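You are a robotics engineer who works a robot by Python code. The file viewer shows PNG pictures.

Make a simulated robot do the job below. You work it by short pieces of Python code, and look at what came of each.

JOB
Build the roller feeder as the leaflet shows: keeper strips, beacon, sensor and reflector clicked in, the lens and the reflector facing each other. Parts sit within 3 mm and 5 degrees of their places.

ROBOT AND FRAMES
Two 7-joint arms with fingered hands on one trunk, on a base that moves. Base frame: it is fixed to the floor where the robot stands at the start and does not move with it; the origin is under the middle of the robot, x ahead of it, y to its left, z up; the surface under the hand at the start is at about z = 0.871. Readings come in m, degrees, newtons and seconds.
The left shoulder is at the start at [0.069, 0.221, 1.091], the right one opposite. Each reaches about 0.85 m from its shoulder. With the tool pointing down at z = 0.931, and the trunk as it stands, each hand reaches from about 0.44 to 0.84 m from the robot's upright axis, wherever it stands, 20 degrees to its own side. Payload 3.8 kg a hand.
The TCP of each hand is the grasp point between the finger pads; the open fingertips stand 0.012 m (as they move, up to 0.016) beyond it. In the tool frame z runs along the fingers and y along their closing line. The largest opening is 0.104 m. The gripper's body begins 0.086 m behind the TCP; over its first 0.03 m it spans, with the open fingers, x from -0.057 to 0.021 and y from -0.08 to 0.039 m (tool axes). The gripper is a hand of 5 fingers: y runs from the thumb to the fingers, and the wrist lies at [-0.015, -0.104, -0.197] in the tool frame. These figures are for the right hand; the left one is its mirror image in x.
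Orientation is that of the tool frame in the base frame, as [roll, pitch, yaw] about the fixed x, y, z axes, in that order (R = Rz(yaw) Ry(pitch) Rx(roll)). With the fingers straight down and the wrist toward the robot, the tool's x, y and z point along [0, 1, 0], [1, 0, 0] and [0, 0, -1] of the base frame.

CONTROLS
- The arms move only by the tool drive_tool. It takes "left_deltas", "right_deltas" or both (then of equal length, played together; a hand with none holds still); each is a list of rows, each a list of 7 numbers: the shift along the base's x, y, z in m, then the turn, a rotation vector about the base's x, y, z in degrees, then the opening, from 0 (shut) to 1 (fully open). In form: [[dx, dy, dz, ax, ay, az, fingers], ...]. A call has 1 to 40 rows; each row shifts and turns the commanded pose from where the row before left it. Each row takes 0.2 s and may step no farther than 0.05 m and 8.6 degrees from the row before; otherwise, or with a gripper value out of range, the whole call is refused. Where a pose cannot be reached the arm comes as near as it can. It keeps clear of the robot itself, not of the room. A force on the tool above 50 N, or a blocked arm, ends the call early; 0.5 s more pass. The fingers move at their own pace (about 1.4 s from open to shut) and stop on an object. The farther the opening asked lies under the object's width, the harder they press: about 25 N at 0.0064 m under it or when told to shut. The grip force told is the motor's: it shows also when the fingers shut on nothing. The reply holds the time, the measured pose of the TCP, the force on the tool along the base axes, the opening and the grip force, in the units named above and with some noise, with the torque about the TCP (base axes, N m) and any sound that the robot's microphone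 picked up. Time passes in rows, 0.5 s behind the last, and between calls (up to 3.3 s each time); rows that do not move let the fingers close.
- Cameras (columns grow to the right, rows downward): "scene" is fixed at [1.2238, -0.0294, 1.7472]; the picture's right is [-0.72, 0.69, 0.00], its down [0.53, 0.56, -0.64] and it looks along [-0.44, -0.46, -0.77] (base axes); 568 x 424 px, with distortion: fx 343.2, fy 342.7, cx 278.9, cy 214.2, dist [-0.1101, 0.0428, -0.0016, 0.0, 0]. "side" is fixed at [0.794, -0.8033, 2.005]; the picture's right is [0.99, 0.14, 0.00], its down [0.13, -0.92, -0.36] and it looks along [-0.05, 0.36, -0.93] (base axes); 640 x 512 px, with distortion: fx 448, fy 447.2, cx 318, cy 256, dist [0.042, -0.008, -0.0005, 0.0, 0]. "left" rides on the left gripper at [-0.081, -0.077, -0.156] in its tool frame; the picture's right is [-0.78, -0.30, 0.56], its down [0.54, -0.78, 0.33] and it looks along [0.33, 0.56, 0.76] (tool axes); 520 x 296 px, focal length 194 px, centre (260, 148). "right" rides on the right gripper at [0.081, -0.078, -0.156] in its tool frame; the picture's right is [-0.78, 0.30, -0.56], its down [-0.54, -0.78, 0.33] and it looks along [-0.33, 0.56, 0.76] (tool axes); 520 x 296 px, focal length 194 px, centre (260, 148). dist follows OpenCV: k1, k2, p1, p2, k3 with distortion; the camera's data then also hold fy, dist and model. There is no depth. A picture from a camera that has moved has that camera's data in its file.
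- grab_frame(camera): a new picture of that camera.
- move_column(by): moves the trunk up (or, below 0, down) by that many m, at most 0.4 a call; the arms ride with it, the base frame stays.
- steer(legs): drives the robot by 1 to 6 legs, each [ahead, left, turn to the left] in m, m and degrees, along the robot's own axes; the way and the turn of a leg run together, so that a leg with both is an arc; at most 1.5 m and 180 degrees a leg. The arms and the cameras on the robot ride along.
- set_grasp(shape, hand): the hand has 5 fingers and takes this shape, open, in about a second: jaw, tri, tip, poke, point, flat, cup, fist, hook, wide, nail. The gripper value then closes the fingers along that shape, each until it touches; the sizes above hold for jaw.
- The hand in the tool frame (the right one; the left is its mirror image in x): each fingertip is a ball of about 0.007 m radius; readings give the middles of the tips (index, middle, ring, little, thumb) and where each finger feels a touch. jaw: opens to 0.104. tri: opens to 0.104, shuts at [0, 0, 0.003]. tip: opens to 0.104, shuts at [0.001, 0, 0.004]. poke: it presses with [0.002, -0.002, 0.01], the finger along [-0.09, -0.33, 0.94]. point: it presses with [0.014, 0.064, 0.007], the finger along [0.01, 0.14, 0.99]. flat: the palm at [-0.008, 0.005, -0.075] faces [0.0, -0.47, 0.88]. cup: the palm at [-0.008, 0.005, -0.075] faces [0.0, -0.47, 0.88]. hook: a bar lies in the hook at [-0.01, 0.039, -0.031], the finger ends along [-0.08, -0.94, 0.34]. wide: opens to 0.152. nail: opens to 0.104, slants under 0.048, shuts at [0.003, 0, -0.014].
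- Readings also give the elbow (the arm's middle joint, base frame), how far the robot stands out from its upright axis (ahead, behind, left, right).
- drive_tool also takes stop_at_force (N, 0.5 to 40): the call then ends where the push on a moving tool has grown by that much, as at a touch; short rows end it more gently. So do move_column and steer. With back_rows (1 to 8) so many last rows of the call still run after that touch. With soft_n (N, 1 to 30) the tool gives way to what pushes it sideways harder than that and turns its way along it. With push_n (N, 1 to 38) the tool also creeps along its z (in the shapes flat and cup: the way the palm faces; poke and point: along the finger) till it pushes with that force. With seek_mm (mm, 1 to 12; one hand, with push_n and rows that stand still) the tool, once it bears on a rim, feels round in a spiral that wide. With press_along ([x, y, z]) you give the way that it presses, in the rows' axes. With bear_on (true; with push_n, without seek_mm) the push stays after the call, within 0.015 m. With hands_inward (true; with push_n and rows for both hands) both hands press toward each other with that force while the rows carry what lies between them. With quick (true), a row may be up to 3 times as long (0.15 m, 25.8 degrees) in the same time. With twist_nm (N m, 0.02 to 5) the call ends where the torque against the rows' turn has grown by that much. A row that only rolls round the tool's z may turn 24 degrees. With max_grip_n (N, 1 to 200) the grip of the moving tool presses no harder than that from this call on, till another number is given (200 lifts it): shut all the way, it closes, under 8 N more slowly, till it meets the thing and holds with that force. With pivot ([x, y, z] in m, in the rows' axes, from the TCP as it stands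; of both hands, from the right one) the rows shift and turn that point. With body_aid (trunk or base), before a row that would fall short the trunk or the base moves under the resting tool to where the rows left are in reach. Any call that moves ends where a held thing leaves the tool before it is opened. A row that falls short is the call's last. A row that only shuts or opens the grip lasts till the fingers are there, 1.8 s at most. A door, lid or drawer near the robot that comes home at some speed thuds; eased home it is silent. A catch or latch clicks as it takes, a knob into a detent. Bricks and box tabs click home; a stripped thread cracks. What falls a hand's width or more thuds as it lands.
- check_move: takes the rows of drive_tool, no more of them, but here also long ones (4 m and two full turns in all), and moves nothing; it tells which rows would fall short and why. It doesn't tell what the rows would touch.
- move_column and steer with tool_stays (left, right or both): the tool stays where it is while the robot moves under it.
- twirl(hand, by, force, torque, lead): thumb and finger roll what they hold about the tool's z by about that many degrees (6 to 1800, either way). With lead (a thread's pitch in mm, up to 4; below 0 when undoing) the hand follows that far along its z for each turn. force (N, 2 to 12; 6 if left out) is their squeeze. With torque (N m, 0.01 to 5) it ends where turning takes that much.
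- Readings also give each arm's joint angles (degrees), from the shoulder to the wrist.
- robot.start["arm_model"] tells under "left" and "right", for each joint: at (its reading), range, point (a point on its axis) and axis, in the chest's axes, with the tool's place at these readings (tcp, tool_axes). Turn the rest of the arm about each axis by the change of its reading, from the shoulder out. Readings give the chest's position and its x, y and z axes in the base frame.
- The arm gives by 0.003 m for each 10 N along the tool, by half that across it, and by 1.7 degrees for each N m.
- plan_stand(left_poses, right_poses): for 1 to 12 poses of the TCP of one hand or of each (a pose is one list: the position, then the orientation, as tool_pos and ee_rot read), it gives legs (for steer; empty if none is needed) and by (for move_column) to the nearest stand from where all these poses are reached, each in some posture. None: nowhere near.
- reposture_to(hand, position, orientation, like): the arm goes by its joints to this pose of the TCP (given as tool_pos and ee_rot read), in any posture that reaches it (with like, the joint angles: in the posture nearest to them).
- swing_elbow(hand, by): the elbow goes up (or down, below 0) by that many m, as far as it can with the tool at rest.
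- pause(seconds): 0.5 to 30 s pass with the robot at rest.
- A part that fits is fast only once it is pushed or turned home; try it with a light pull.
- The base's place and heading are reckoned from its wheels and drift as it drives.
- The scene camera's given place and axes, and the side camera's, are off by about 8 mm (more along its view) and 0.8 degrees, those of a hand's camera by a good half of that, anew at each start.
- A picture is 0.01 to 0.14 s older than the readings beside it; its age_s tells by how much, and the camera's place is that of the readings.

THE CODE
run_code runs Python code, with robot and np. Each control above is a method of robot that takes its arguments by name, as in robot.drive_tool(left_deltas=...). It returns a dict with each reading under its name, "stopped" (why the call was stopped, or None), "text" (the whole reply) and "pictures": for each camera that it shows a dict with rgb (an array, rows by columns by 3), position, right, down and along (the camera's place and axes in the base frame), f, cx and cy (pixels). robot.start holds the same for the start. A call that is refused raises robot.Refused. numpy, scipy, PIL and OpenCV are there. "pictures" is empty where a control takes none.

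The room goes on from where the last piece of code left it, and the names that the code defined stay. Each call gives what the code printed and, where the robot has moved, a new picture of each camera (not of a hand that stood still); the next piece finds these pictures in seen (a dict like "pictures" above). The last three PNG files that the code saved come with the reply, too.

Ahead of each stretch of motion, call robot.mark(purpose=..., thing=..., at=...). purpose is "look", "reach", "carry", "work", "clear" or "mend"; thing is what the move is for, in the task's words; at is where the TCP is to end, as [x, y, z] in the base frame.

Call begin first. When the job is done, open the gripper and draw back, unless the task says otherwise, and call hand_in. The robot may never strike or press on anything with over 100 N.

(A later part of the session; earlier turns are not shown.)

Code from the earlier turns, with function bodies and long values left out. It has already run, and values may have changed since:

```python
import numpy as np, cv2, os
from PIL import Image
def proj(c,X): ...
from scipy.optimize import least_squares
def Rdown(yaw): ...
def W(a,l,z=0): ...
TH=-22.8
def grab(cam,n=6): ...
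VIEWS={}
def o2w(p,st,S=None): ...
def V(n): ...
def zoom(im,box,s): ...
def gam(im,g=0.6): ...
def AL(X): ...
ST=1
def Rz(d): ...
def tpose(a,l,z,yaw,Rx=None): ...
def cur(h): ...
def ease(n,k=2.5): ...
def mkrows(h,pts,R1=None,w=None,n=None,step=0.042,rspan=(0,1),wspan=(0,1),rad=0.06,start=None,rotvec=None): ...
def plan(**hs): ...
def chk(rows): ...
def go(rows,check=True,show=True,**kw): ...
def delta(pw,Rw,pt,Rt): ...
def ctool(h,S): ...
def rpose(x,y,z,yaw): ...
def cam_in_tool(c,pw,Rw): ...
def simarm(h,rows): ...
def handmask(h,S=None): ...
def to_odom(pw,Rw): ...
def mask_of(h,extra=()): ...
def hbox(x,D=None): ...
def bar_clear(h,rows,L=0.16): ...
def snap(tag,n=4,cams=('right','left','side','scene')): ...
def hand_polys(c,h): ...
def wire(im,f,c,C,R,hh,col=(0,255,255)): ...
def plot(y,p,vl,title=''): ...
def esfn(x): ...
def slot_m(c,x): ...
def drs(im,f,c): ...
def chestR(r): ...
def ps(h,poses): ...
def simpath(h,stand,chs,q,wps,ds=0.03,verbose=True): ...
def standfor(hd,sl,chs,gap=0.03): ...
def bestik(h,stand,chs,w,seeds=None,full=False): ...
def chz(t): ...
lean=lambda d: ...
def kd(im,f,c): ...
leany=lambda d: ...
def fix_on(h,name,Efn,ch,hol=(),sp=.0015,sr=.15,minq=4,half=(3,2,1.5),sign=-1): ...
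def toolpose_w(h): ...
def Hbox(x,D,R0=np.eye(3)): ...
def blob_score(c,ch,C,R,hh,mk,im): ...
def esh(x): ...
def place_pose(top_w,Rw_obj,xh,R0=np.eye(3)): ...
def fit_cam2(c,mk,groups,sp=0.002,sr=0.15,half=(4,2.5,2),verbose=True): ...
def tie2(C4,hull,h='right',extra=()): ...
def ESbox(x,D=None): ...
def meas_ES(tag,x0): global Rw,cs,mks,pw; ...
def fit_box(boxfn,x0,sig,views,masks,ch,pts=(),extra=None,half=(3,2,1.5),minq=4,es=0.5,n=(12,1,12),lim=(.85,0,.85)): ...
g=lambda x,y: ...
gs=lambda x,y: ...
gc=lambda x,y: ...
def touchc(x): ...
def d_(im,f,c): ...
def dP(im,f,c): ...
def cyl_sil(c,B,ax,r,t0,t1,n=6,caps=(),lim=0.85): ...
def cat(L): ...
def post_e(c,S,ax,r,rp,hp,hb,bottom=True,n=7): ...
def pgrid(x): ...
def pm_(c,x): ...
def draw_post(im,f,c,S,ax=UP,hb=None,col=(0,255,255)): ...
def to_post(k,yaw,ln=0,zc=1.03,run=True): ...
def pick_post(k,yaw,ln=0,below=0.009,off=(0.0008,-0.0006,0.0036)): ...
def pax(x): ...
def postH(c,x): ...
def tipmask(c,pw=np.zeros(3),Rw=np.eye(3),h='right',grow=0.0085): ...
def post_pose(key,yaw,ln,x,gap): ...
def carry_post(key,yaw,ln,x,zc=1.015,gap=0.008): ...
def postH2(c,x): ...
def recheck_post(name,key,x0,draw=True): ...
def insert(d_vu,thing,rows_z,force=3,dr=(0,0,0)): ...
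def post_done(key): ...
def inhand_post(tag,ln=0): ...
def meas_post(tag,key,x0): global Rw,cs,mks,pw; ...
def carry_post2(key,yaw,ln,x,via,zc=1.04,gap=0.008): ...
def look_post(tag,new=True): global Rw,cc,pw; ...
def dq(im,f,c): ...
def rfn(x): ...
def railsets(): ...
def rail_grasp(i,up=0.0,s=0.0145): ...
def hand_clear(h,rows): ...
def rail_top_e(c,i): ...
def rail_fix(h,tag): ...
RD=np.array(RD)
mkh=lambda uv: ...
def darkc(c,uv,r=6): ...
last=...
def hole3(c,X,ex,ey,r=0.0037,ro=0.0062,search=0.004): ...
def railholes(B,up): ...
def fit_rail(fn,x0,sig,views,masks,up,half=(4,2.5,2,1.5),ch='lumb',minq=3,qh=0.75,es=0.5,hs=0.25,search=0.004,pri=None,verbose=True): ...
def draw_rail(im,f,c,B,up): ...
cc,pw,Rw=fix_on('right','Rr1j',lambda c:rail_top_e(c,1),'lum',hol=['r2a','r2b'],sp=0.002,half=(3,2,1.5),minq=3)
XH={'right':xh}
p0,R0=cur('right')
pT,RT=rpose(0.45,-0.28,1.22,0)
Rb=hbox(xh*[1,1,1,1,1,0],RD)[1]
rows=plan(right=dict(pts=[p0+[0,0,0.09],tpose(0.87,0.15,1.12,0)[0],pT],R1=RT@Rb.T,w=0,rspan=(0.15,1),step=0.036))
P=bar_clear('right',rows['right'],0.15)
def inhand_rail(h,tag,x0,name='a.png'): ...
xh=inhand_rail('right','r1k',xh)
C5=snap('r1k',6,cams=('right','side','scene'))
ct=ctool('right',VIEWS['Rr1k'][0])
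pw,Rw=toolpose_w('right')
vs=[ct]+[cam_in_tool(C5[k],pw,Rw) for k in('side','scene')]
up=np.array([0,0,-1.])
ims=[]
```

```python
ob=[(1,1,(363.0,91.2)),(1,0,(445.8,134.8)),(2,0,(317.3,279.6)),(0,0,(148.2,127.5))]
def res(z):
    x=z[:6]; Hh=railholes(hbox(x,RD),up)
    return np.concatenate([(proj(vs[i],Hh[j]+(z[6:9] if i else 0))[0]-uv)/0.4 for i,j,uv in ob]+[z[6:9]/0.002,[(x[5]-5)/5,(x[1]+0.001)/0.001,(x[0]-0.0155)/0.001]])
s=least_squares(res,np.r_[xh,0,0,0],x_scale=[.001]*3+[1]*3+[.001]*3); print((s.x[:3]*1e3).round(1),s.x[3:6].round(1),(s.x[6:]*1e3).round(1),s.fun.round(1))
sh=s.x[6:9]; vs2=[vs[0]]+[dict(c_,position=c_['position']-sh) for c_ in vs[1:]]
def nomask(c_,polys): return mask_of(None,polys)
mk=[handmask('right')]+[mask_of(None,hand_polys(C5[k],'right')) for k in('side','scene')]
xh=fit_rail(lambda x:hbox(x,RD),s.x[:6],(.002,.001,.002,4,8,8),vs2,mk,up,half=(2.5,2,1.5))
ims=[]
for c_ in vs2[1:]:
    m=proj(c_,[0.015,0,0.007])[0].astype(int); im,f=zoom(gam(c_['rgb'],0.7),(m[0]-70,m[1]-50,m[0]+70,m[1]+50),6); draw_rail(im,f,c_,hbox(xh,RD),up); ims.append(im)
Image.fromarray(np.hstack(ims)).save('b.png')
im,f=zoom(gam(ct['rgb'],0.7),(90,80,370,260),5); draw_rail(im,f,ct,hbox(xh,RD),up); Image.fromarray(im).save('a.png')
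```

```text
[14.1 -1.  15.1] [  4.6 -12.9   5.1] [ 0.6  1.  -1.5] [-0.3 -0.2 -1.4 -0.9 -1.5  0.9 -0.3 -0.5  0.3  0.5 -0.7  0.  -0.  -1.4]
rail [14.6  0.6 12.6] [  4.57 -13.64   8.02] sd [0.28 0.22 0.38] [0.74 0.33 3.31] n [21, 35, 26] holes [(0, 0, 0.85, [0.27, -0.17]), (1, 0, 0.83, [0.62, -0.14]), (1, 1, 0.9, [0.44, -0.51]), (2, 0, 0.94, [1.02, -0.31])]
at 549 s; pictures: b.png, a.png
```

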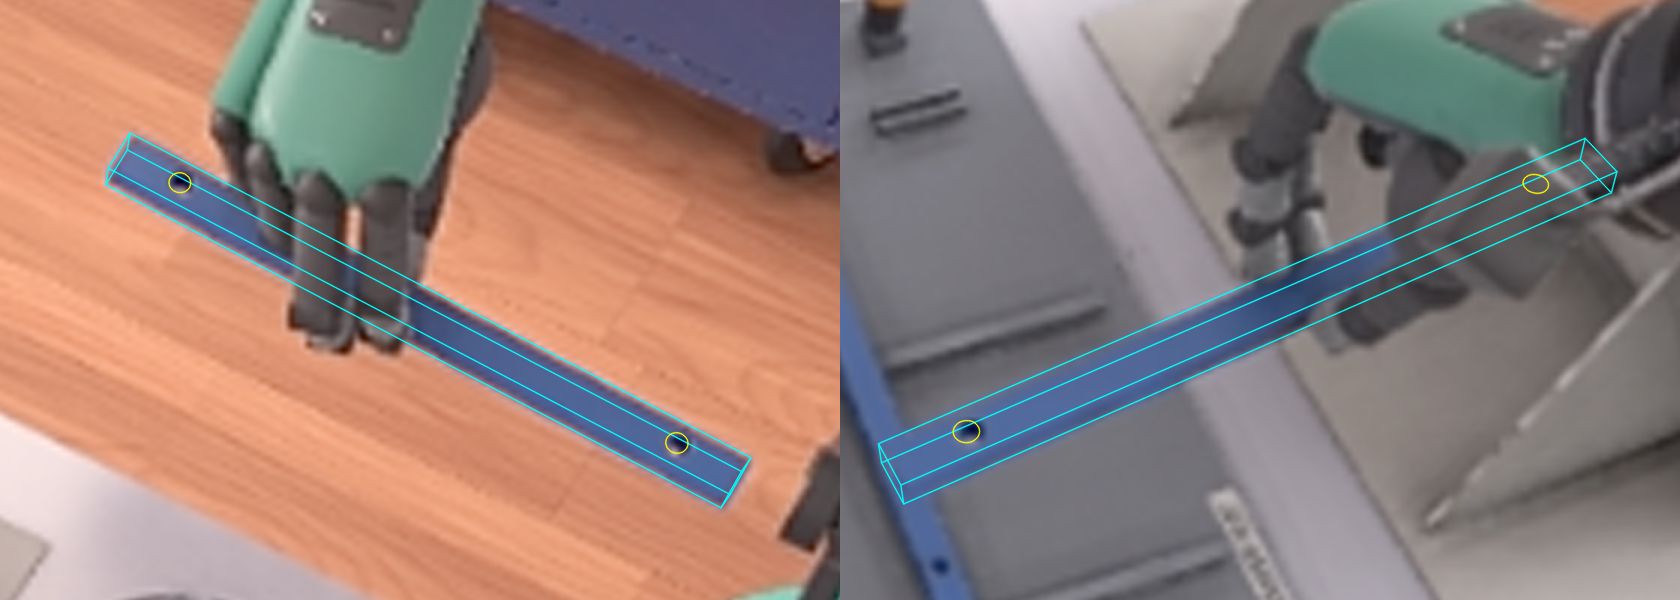

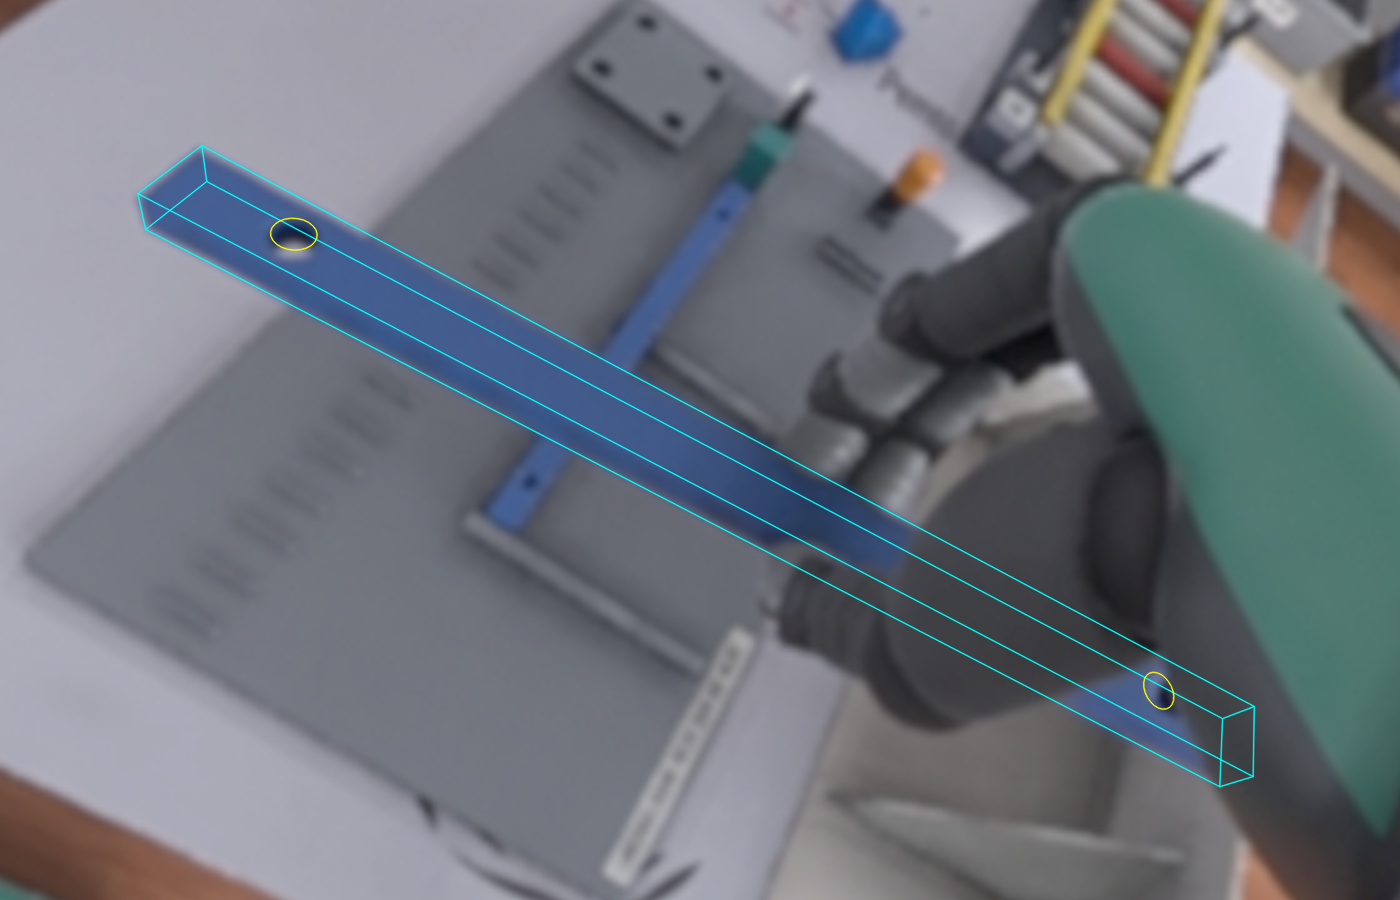

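```python
def TB(a,l,z,D,yaw=-2.85): 
    R=Rz(TH+yaw); return W(a,l,z),R,np.array(D)/2
ims=[]
bars=[TB(0.862,0.0085,0.883,[0.145,0.007,0.012]),TB(0.869,0.1445,0.883,[0.145,0.007,0.012])]
for c_,box,z in((C5['side'],(300,170,420,290),7),(C5['scene'],(270,230,390,350),7)):
    im,f=zoom(gam(c_['rgb'],0.7),box,z)
    for b in bars: wire(im,f,c_,*b)
    ims.append(im)
Image.fromarray(np.hstack(ims)).save('b.png')
c_=V('Rr1j'); c_=cc; im,f=zoom(gam(c_['rgb'],0.7),(150,90,370,290),5)
for b in bars: wire(im,f,c_,*b)
Image.fromarray(im).save('a.png')
```

```text
at 549 s; pictures: b.png, a.png
```

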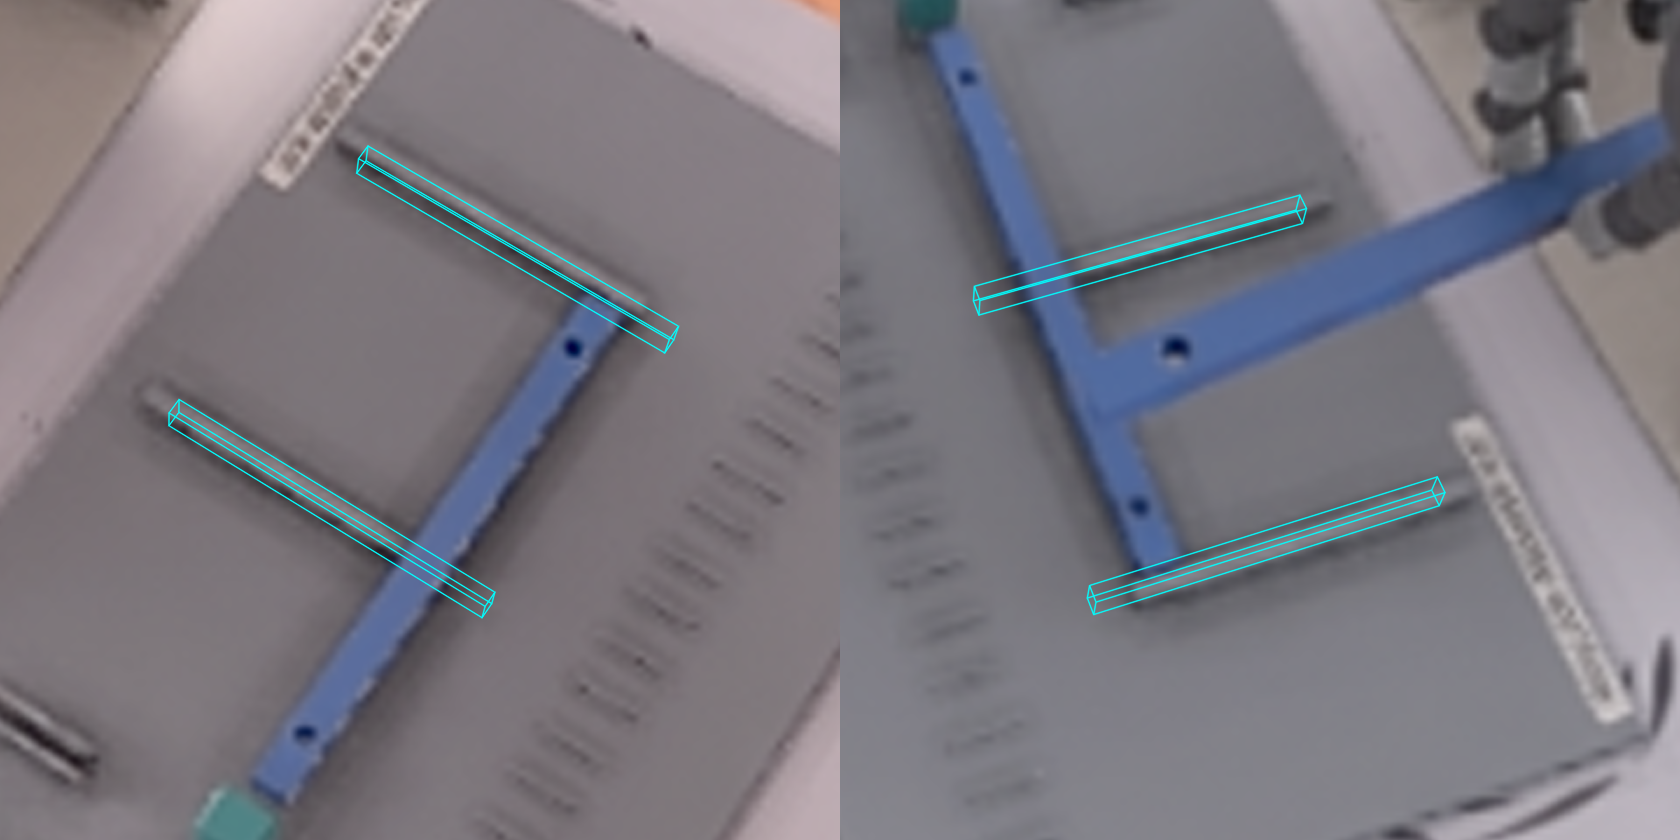

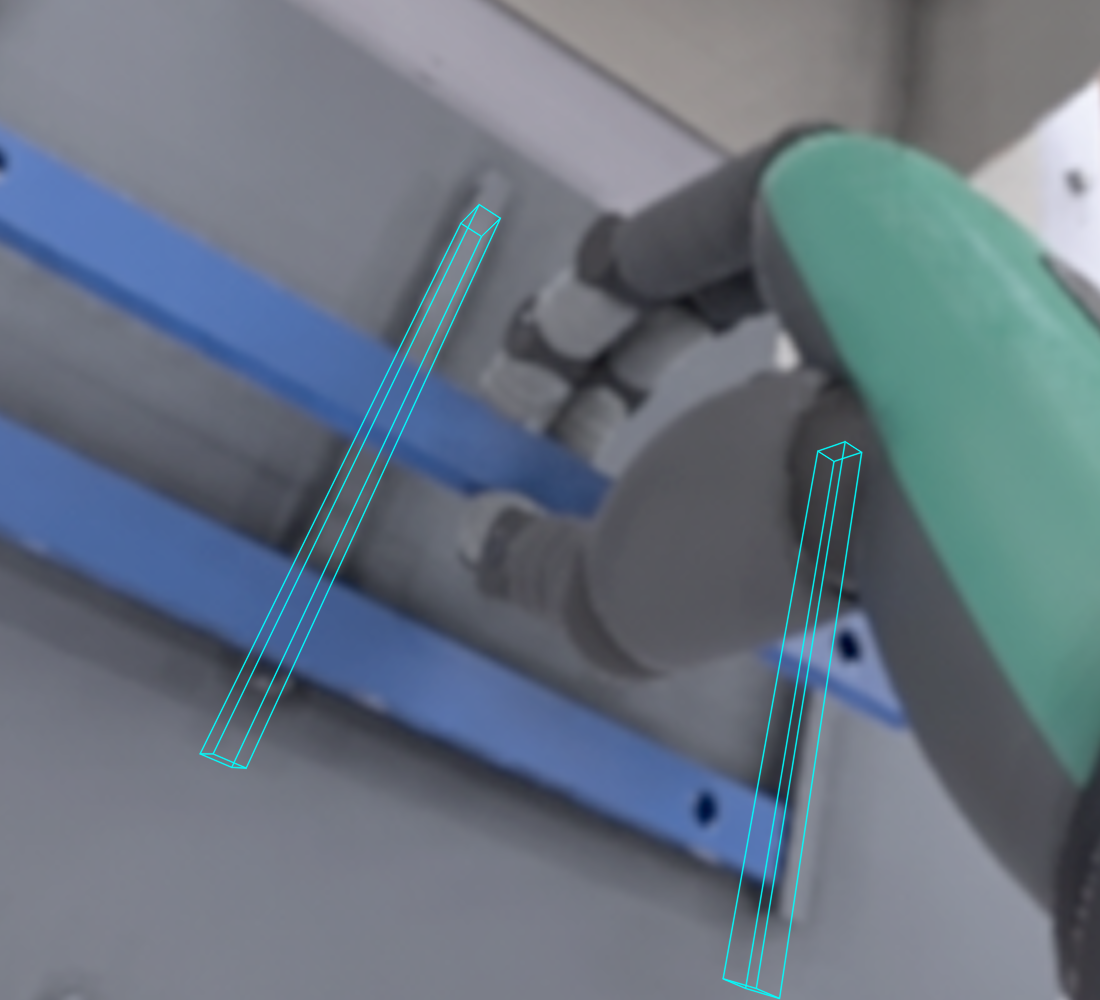

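```python
xh=np.array([0.015,-0.0008,0.0105,4.0,-13.5,6.0])
Rr=Rdown(TH+177.15); print(Rr.round(3),rail_grasp(0)[1].round(3))
def tool_for(Cw,Rr,x):
    C,R,_=hbox(x,RD); Rt=Rr@R.T; return Cw-Rt@C,Rt
ZR=0.889+0.00525
ptw,Rtw=tool_for(W(0.850,0.079,ZR+0.022),Rr,xh*[1,1,1,1,1,0.5]); pe,Re=to_odom(ptw,Rtw); print(AL(ptw))
rows=plan(right=dict(pts=[tpose(0.87,0.15,1.11,0)[0],pe+[0,0,0.07],pe],R1=Re,w=0,rspan=(0.0,0.85),step=0.024))
rows={'right':mkrows('right',pts=[tpose(0.865,0.15,1.11,0)[0],pe+[0,0,0.07],pe],R1=Re,w=0,rspan=(0.0,0.85),n=32)}
print(len(rows['right']),np.abs(rows['right']).max(0).round(3)); P=bar_clear('right',rows['right'],0.15); simarm('right',rows['right']); print(chk(rows))
```

```text
[[-0.433 -0.901  0.   ]
 [-0.901  0.433  0.   ]
 [ 0.     0.    -1.   ]] [[-0.428 -0.903 -0.038]
 [-0.899  0.43  -0.08 ]
 [ 0.089  0.    -0.996]]
[0.8494 0.096  0.923 ]
32 [0.002 0.004 0.011 0.34  0.004 4.604 0.   ]
 bar-leaflet min 0.057
 sim right elbow end [0.743 0.402 1.124] min z 1.124 leaflet dist elbow 0.158 forearm 0.151 q [  65.   40.  -72.   88.   31. -108.  135.]
32 rows: every row is in reach
True
at 549 s; pictures: scene, side
```

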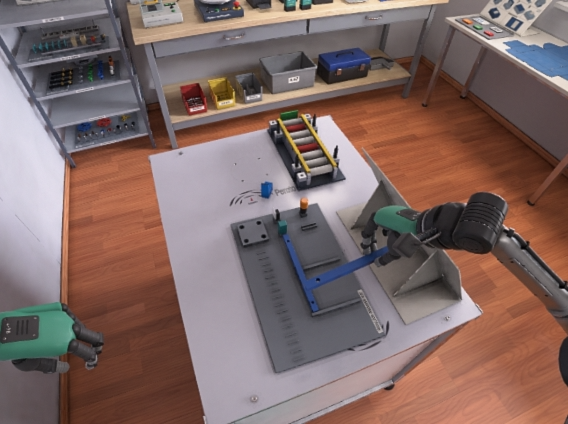

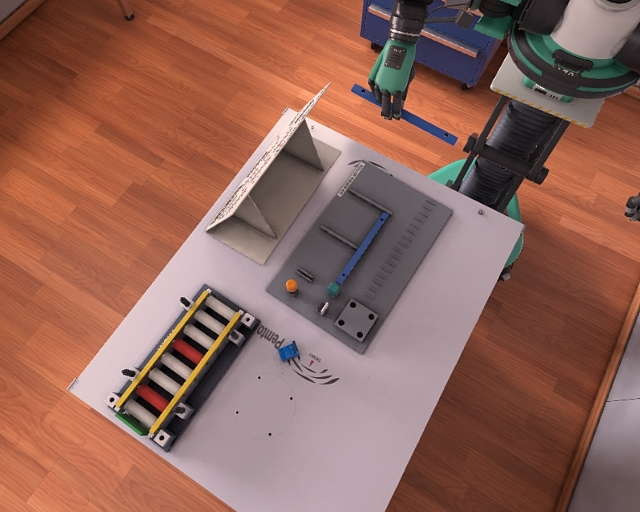

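```python
rows={'right':mkrows('right',pts=[tpose(0.865,0.15,1.11,0)[0],pe+[0,0,0.07],pe],R1=Re,w=0,rspan=(0.05,0.92),n=30)}
P=bar_clear('right',rows['right'],0.15)
robot.mark(purpose="mend",thing="guide rail 1 (sagged in the grip; lay it on the support bars to take it at its middle)",at=pe.tolist())
r=go(rows)
xh2=inhand_rail('right','r1l',xh)
```

```text
bar-leaflet min 0.056
30 rows: every row is in reach
t=555.5 stopped=None
 right: p=[0.872, -0.2091, 0.9225] rot=[176.9, -13.6, -104.3] F=[-0.2, -0.7, -1.4] T=[0.0, -0.01, 0.01] w=0.012 g=10.3 q=[65.0, 39.9, -71.4, 88.3, 30.9, -108.7, 134.8] el=[0.8474, 0.1128, 1.1238]
 right_touch: [[0.0089, 0.0075, 0.0029], [-0.0079, 0.0063, 0.0037], None, None, [0.0006, -0.0087, 0.0022]]
 right joints allow a turn about the tool's z of: [50.0, -120.0]
  table right [  0.8511   0.0959   0.9225 180.5905]
rail [14.8 -0.5 10.3] [  3.32 -14.11   3.33] sd [0.6  0.61 1.35] [0.76 0.76 2.53] n [37] holes [(0, 0, 0.97, [0.01, 0.02])]
at 555 s; pictures: scene, right, side, a.png
```

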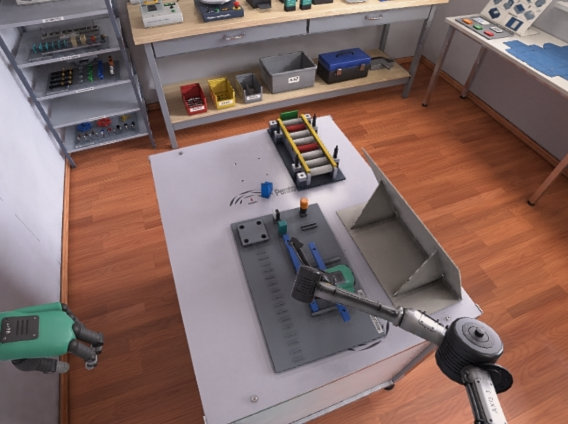

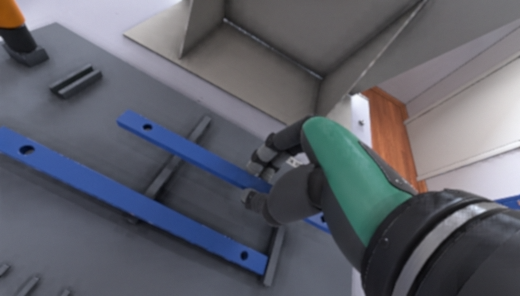

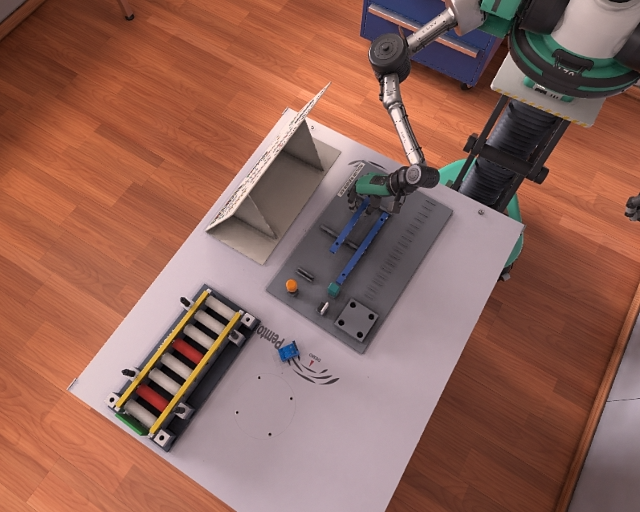

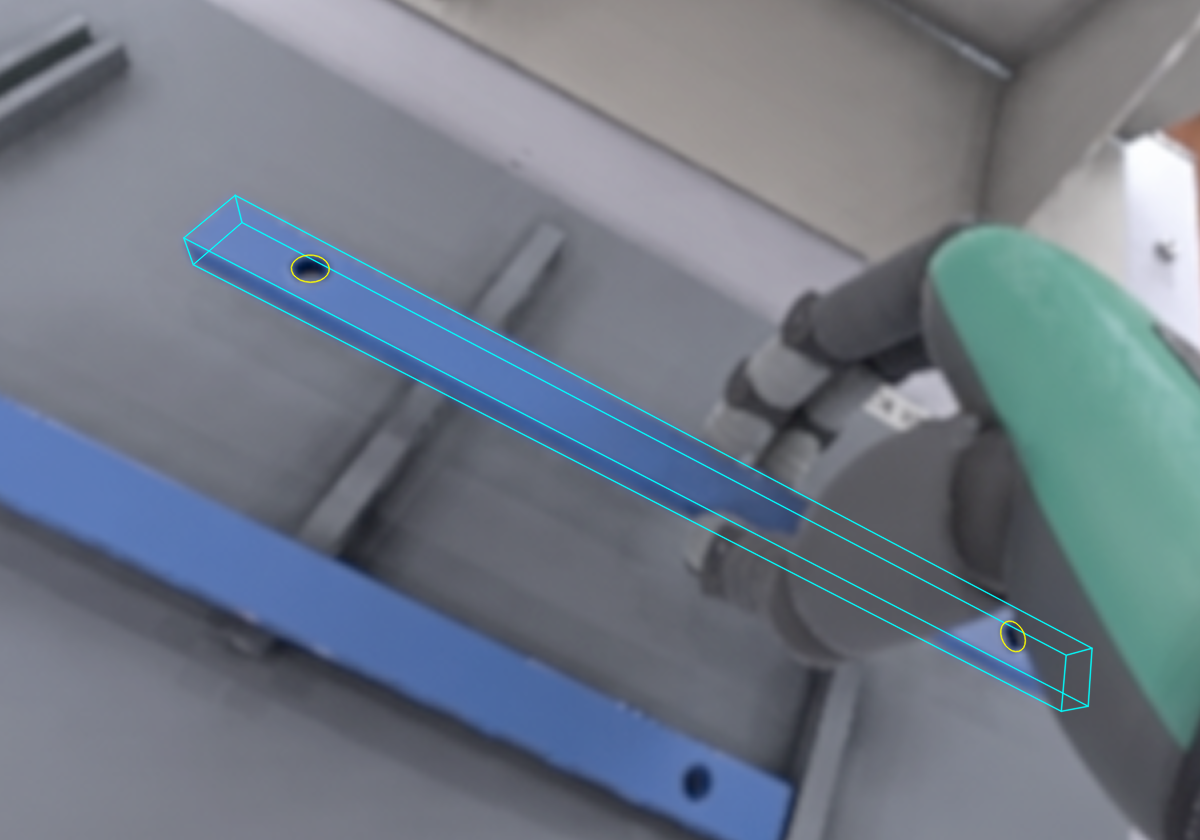

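```python
rows=[[0,0,-z,0,0,0,0] for z in(0.005,0.006,0.005,0.003,0.002,0.002,0.002,0.002)]
robot.mark(purpose="mend",thing="guide rail 1 (lay it on the support bars)",at=(cur('right')[0]-[0,0,0.022]).tolist())
r=go({'right':rows},check=False,stop_at_force=2.5)
xh2=inhand_rail('right','r1m',xh2)
cc,pw,Rw=fix_on('right','Rr1m',lambda c:rail_top_e(c,1),'lum',hol=['r2a','r2b'],sp=0.002,half=(3,2,1.5),minq=3)
C,R,hh=hbox(xh2,RD); print(AL(pw+Rw@C),AL(Rw@R[:,0])-AL(np.zeros(3)))
```

```text
t=557.7 stopped=stopped in row 8 (right hand): the force on the tool changed by as much as was asked; the commanded pose now lies on the row's line, as far along as the tool got
 right: p=[0.8704, -0.2097, 0.8991] rot=[177.0, -13.6, -104.5] F=[-0.7, 0.5, -0.5] T=[0.01, -0.06, 0.03] w=0.0121 g=9.9 q=[64.4, 39.4, -73.5, 86.4, 30.8, -106.0, 136.2] el=[0.8526, 0.1144, 1.1161]
 right_touch: [[0.0086, 0.0068, 0.0031], [-0.0078, 0.0063, 0.0029], None, None, [-0.0004, -0.0087, 0.0036]]
 right joints allow a turn about the tool's z of: [50.0, -120.0]
 stopped in row 8 (right hand): the force on the tool changed by as much as was asked; the commanded pose now lies on the row's line, as far along as the tool got
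  table right [  0.8497   0.0949   0.8991 180.4141]
rail [14.8 -0.4 10.2] [  3.22 -13.54   2.62] sd [0.58 0.61 1.33] [0.71 0.76 2.53] n [36] holes [(0, 0, 0.97, [-0.01, 0.01])]
Rr1m holes [('r2a', [3.5, -0.8])]
n 43 med 0.42 shift [ -0.9   2.2 -12.2] [ 0.05 -0.03 -0.06]
vis a,l,z [0.8483 0.0981 0.8873] yaw 180.38 lean a,l [ -2.84 -13.31]
   read [  0.8497   0.0949   0.8991 180.4141]
[0.8485 0.0813 0.8808] [-0.039  -0.9992 -0.002 ]
at 558 s; pictures: scene, right, side, a.png
```

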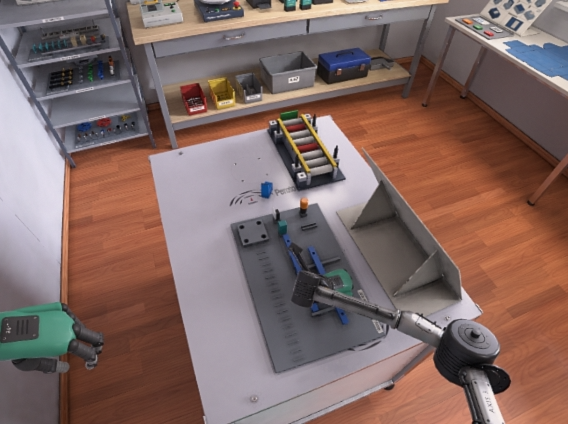

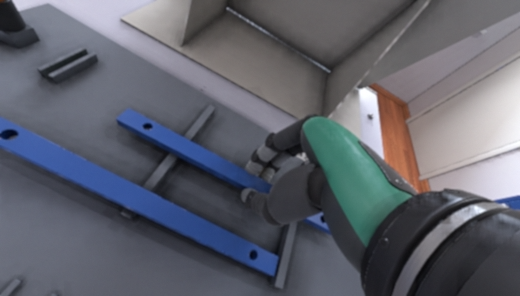

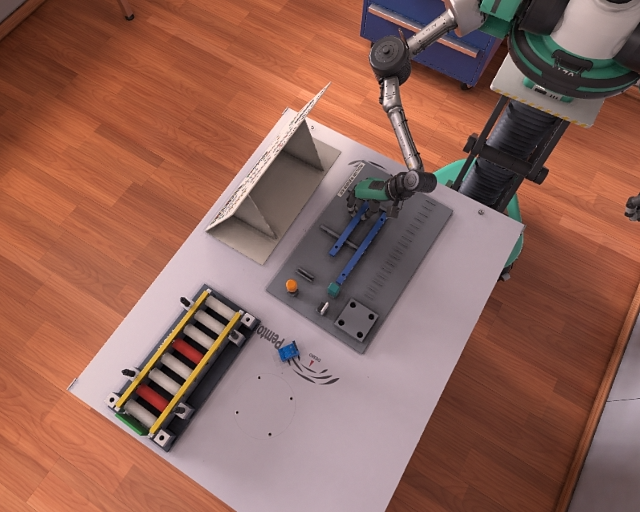

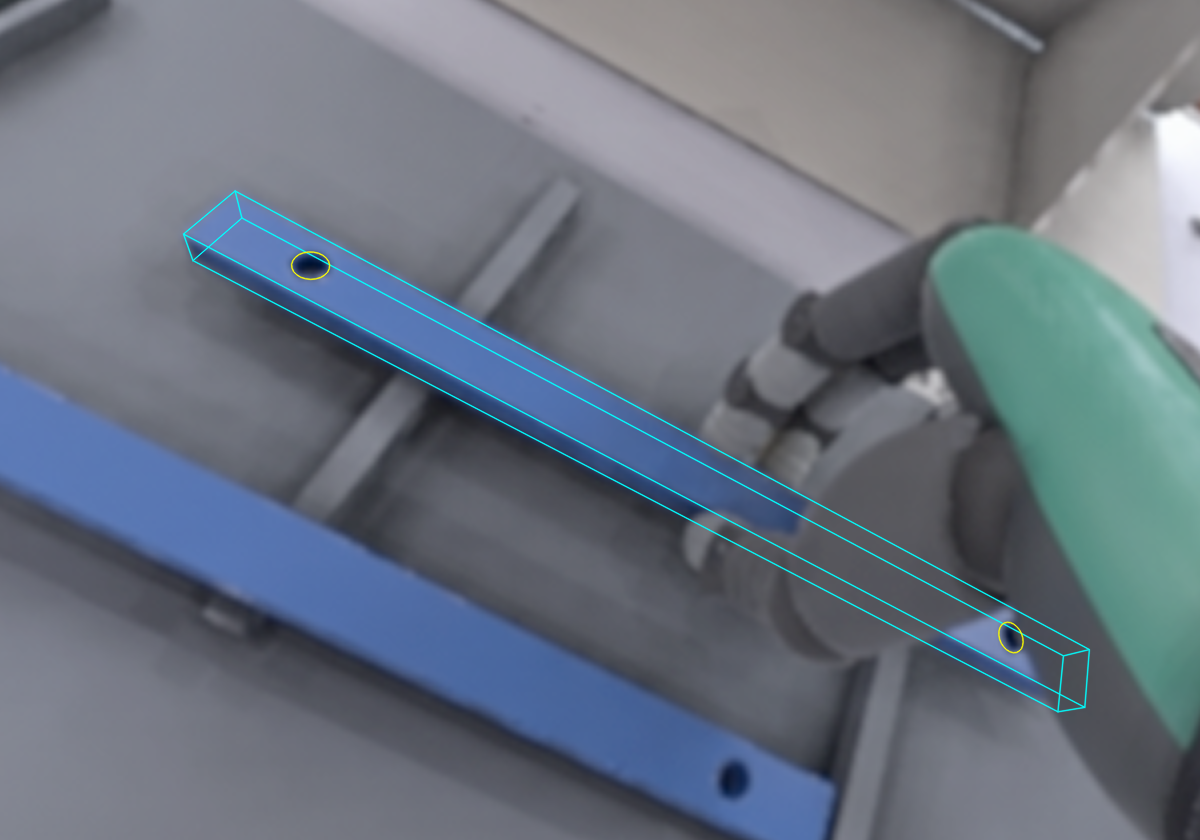

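```python
pw,Rw=toolpose_w('right'); C,R,hh=hbox(xh2,RD); Cw=pw+Rw@C; ex=Rw@R[:,0]; ex[2]=0; ex/=np.linalg.norm(ex)
Rt=np.array([ex,np.cross([0,0,-1.],ex),[0,0,-1.]]).T; Cw[2]=0.8935
pt=Cw-Rt@np.array([0,-0.001,0.0030]); dp,dr=delta(pw,Rw,pt,Rt); print(dp,dr)
e=np.diff(ease(4,1.5)); w=0.30
rows=[[0,0,0,0,0,0,w]]+[[*(dp*u),*(dr*u),w] for u in e]
robot.mark(purpose="mend",thing="guide rail 1 (take it anew at its middle)",at=to_odom(pt,Rt)[0].tolist())
r=go({'right':rows},check=False)
x3=inhand_rail('right','r1n',np.array([0,-0.001,0.003,0,0,0]))
```

```text
[-0.0053 -0.016  -0.0026] [12.2306 -6.6518 -2.9367]
t=560.2 stopped=None
 right: p=[0.8661, -0.2254, 0.8967] rot=[179.9, 0.0, -108.0] F=[0.3, -0.1, 0.6] T=[-0.02, 0.0, 0.0] w=0.0315 g=0.0 q=[68.8, 29.8, -71.3, 65.9, 37.9, -108.4, 123.3] el=[0.8866, 0.0755, 1.1274]
 right joints allow a turn about the tool's z of: [40.0, -190.0]
  table right [  0.8498   0.0786   0.8967 177.6201]
rail [ 0.3 -1.6  2.8] [-0.18  0.17  0.02] sd [0.24 0.25 0.5 ] [0.22 0.41 1.91] n [35] holes [(0, 0, 0.98, [0.05, 0.02]), (0, 1, 0.94, [-0.0, 0.01])]
at 560 s; pictures: scene, right, side, a.png
```

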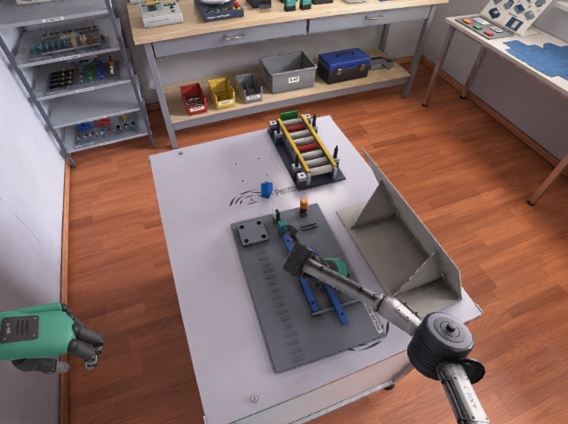

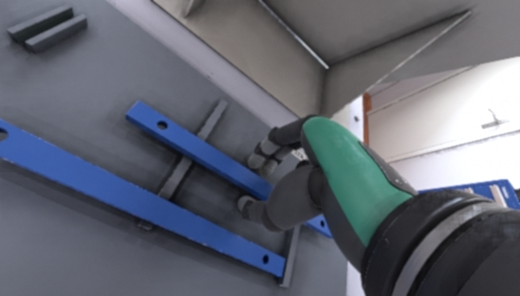

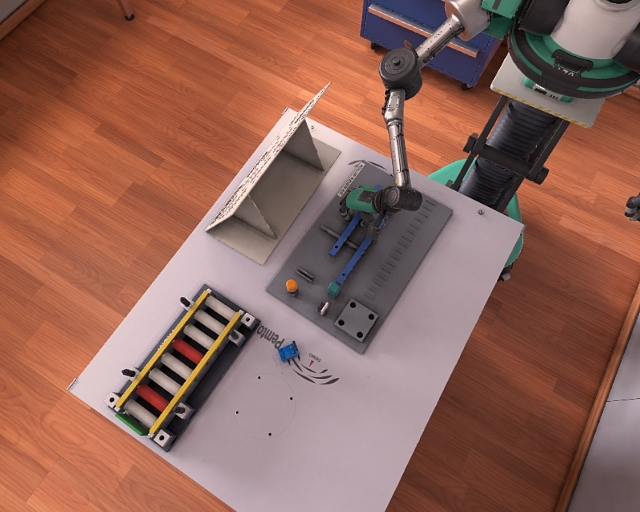

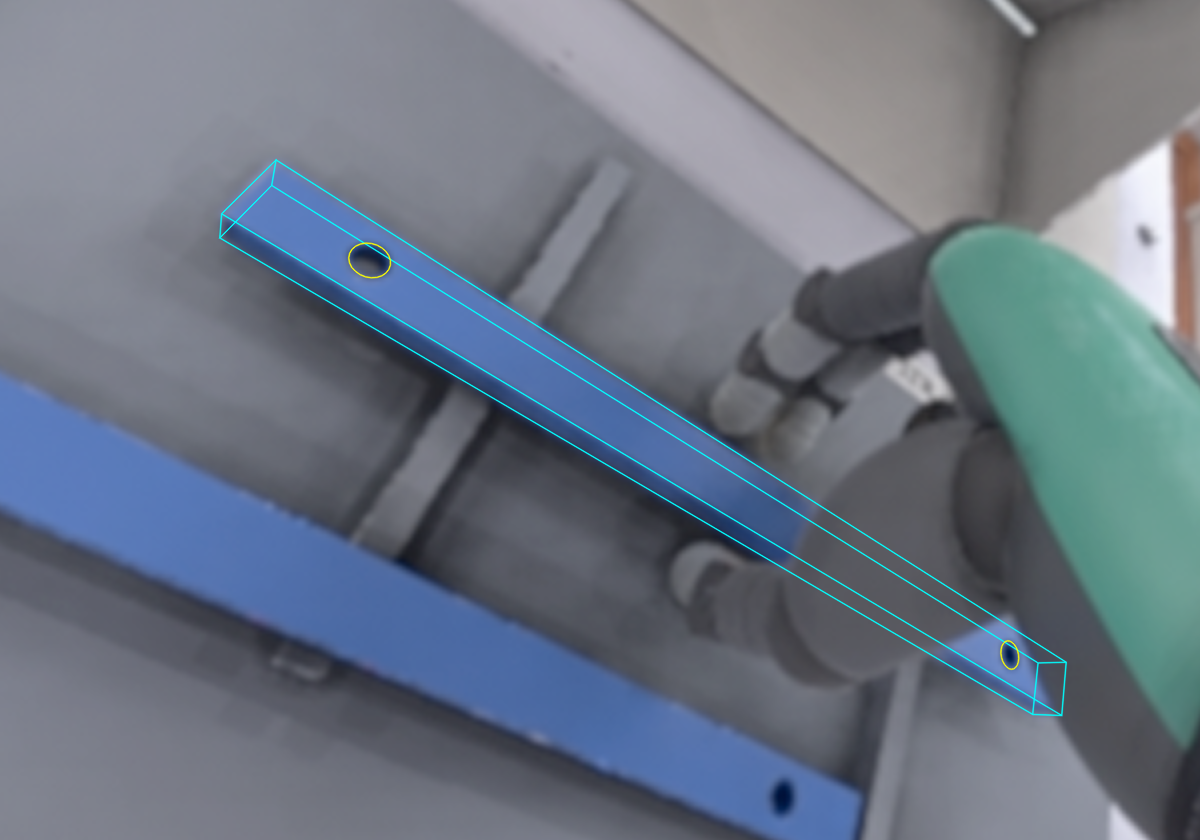

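```python
rows=[[0,0,0,0,0,0,0]]*2+[[0,0,z,0,0,0,0] for z in(0.002,0.005,0.008,0.009,0.006)]
robot.mark(purpose="reach",thing="guide rail 1",at=cur('right')[0].tolist())
r=go({'right':rows},check=False,max_grip_n=10)
xh=inhand_rail('right','r1o',x3); print(last['right_fingertips'])
```

```text
t=562.7 stopped=None
 right: p=[0.8661, -0.2245, 0.9261] rot=[179.9, 0.0, -108.0] F=[0.2, 0.2, -1.3] T=[0.01, 0.0, -0.01] w=0.0102 g=9.5 q=[70.7, 30.9, -69.9, 68.4, 38.3, -111.8, 122.3] el=[0.8814, 0.078, 1.138]
 right_touch: [[0.0088, 0.0068, 0.0038], [-0.0074, 0.0073, 0.0039], None, None, [-0.0001, -0.0086, 0.0033]]
 right joints allow a turn about the tool's z of: [40.0, -200.0]
  table right [  0.8496   0.0795   0.9261 177.6201]
rail [ 0.4 -0.7  3.3] [1.65 0.52 2.  ] sd [0.25 0.26 0.49] [0.23 0.38 2.1 ] n [36] holes [(0, 0, 0.96, [-0.0, -0.08]), (0, 1, 0.96, [0.14, -0.02])]
[[0.0092, 0.0122, 0.0045], [-0.0079, 0.0117, 0.0037], [-0.0244, -0.006, -0.0643], [-0.0369, -0.0058, -0.069], [-0.0008, -0.0139, 0.0032]]
at 563 s; pictures: scene, right, side, a.png
```

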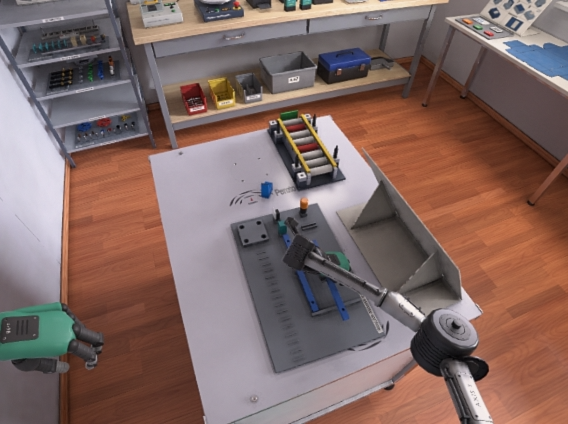

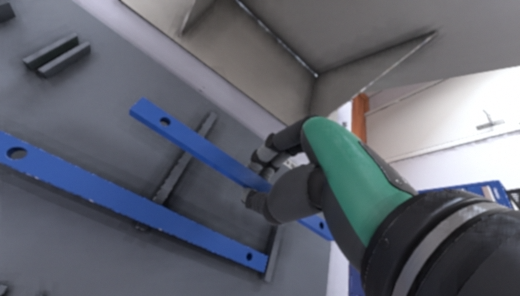

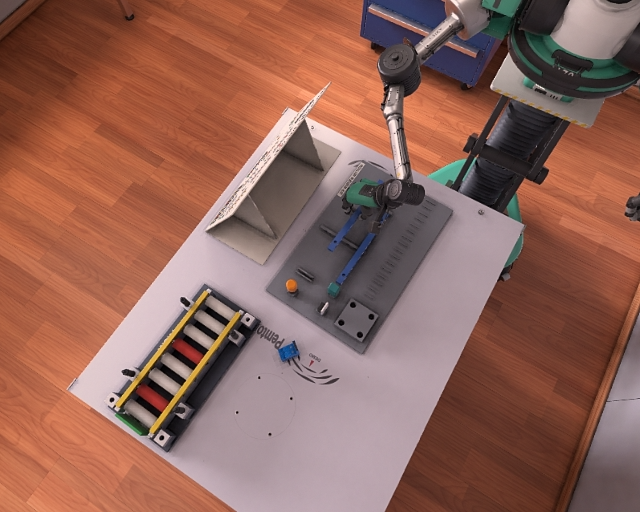

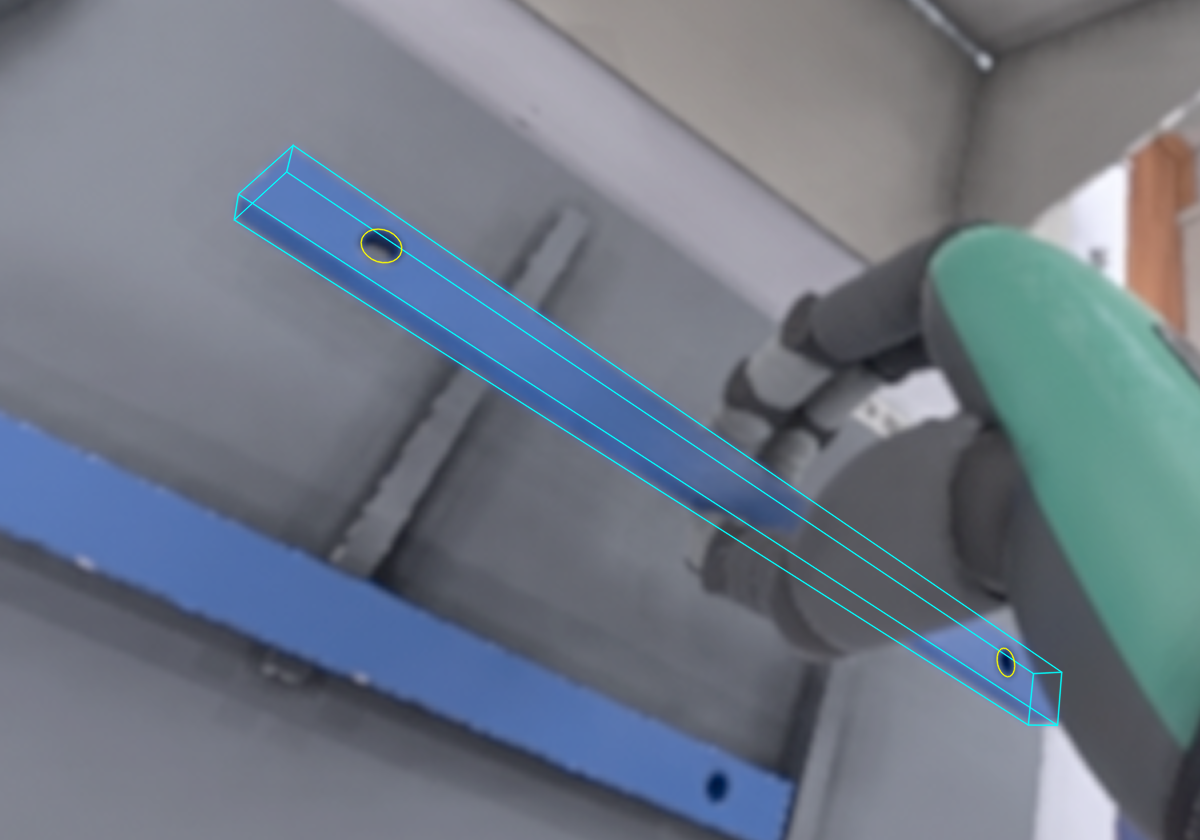

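```python
p0,R0=cur('right'); pT,RT=rpose(0.45,-0.28,1.22,0)
rows={'right':mkrows('right',pts=[p0+[0,0,0.08],tpose(0.865,0.15,1.12,0)[0],pT],R1=RT,w=0,rspan=(0.12,1),n=22)}
print(np.abs(rows['right']).max(0).round(3)); P=bar_clear('right',rows['right'],0.13); simarm('right',rows['right'])
robot.mark(purpose="carry",thing="guide rail 1",at=pT.tolist())
r=go(rows)
xh=inhand_rail('right','r1p',xh); XH['right']=xh
```

```text
[0.004 0.008 0.016 0.004 0.007 6.708 0.   ]
 bar-leaflet min 0.078
 sim right elbow end [0.636 0.5   1.246] min z 1.136 leaflet dist elbow 0.155 forearm 0.153 q [ 94.  72. -56. 117.  80. -94.  42.]
22 rows: every row is in reach
t=567.6 stopped=None
 right: p=[0.9045, -0.111, 1.2211] rot=[-179.9, 0.1, -13.8] F=[-0.6, -0.8, -1.4] T=[0.01, 0.04, -0.03] w=0.011 g=9.8 q=[94.7, 72.1, -57.7, 116.8, 79.9, -92.8, 41.3] el=[0.7729, 0.2411, 1.2505]
 right_touch: [[0.0094, 0.0074, 0.0044], [-0.0082, 0.0065, 0.0034], None, None, [-0.0002, -0.0085, 0.0027]]
 right joints allow a turn about the tool's z of: [130.0, -120.0]
  table right [  0.856    0.1991   1.2211 -88.18  ]
rail [0.1 0.1 5.2] [ 2.44 -1.39  3.78] sd [0.49 0.31 0.59] [0.45 0.54 3.81] n [30] holes [(0, 0, 0.93, [-0.3, -0.47]), (0, 1, 0.94, [-0.04, 0.15])]
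at 568 s; pictures: scene, right, side, a.png
```

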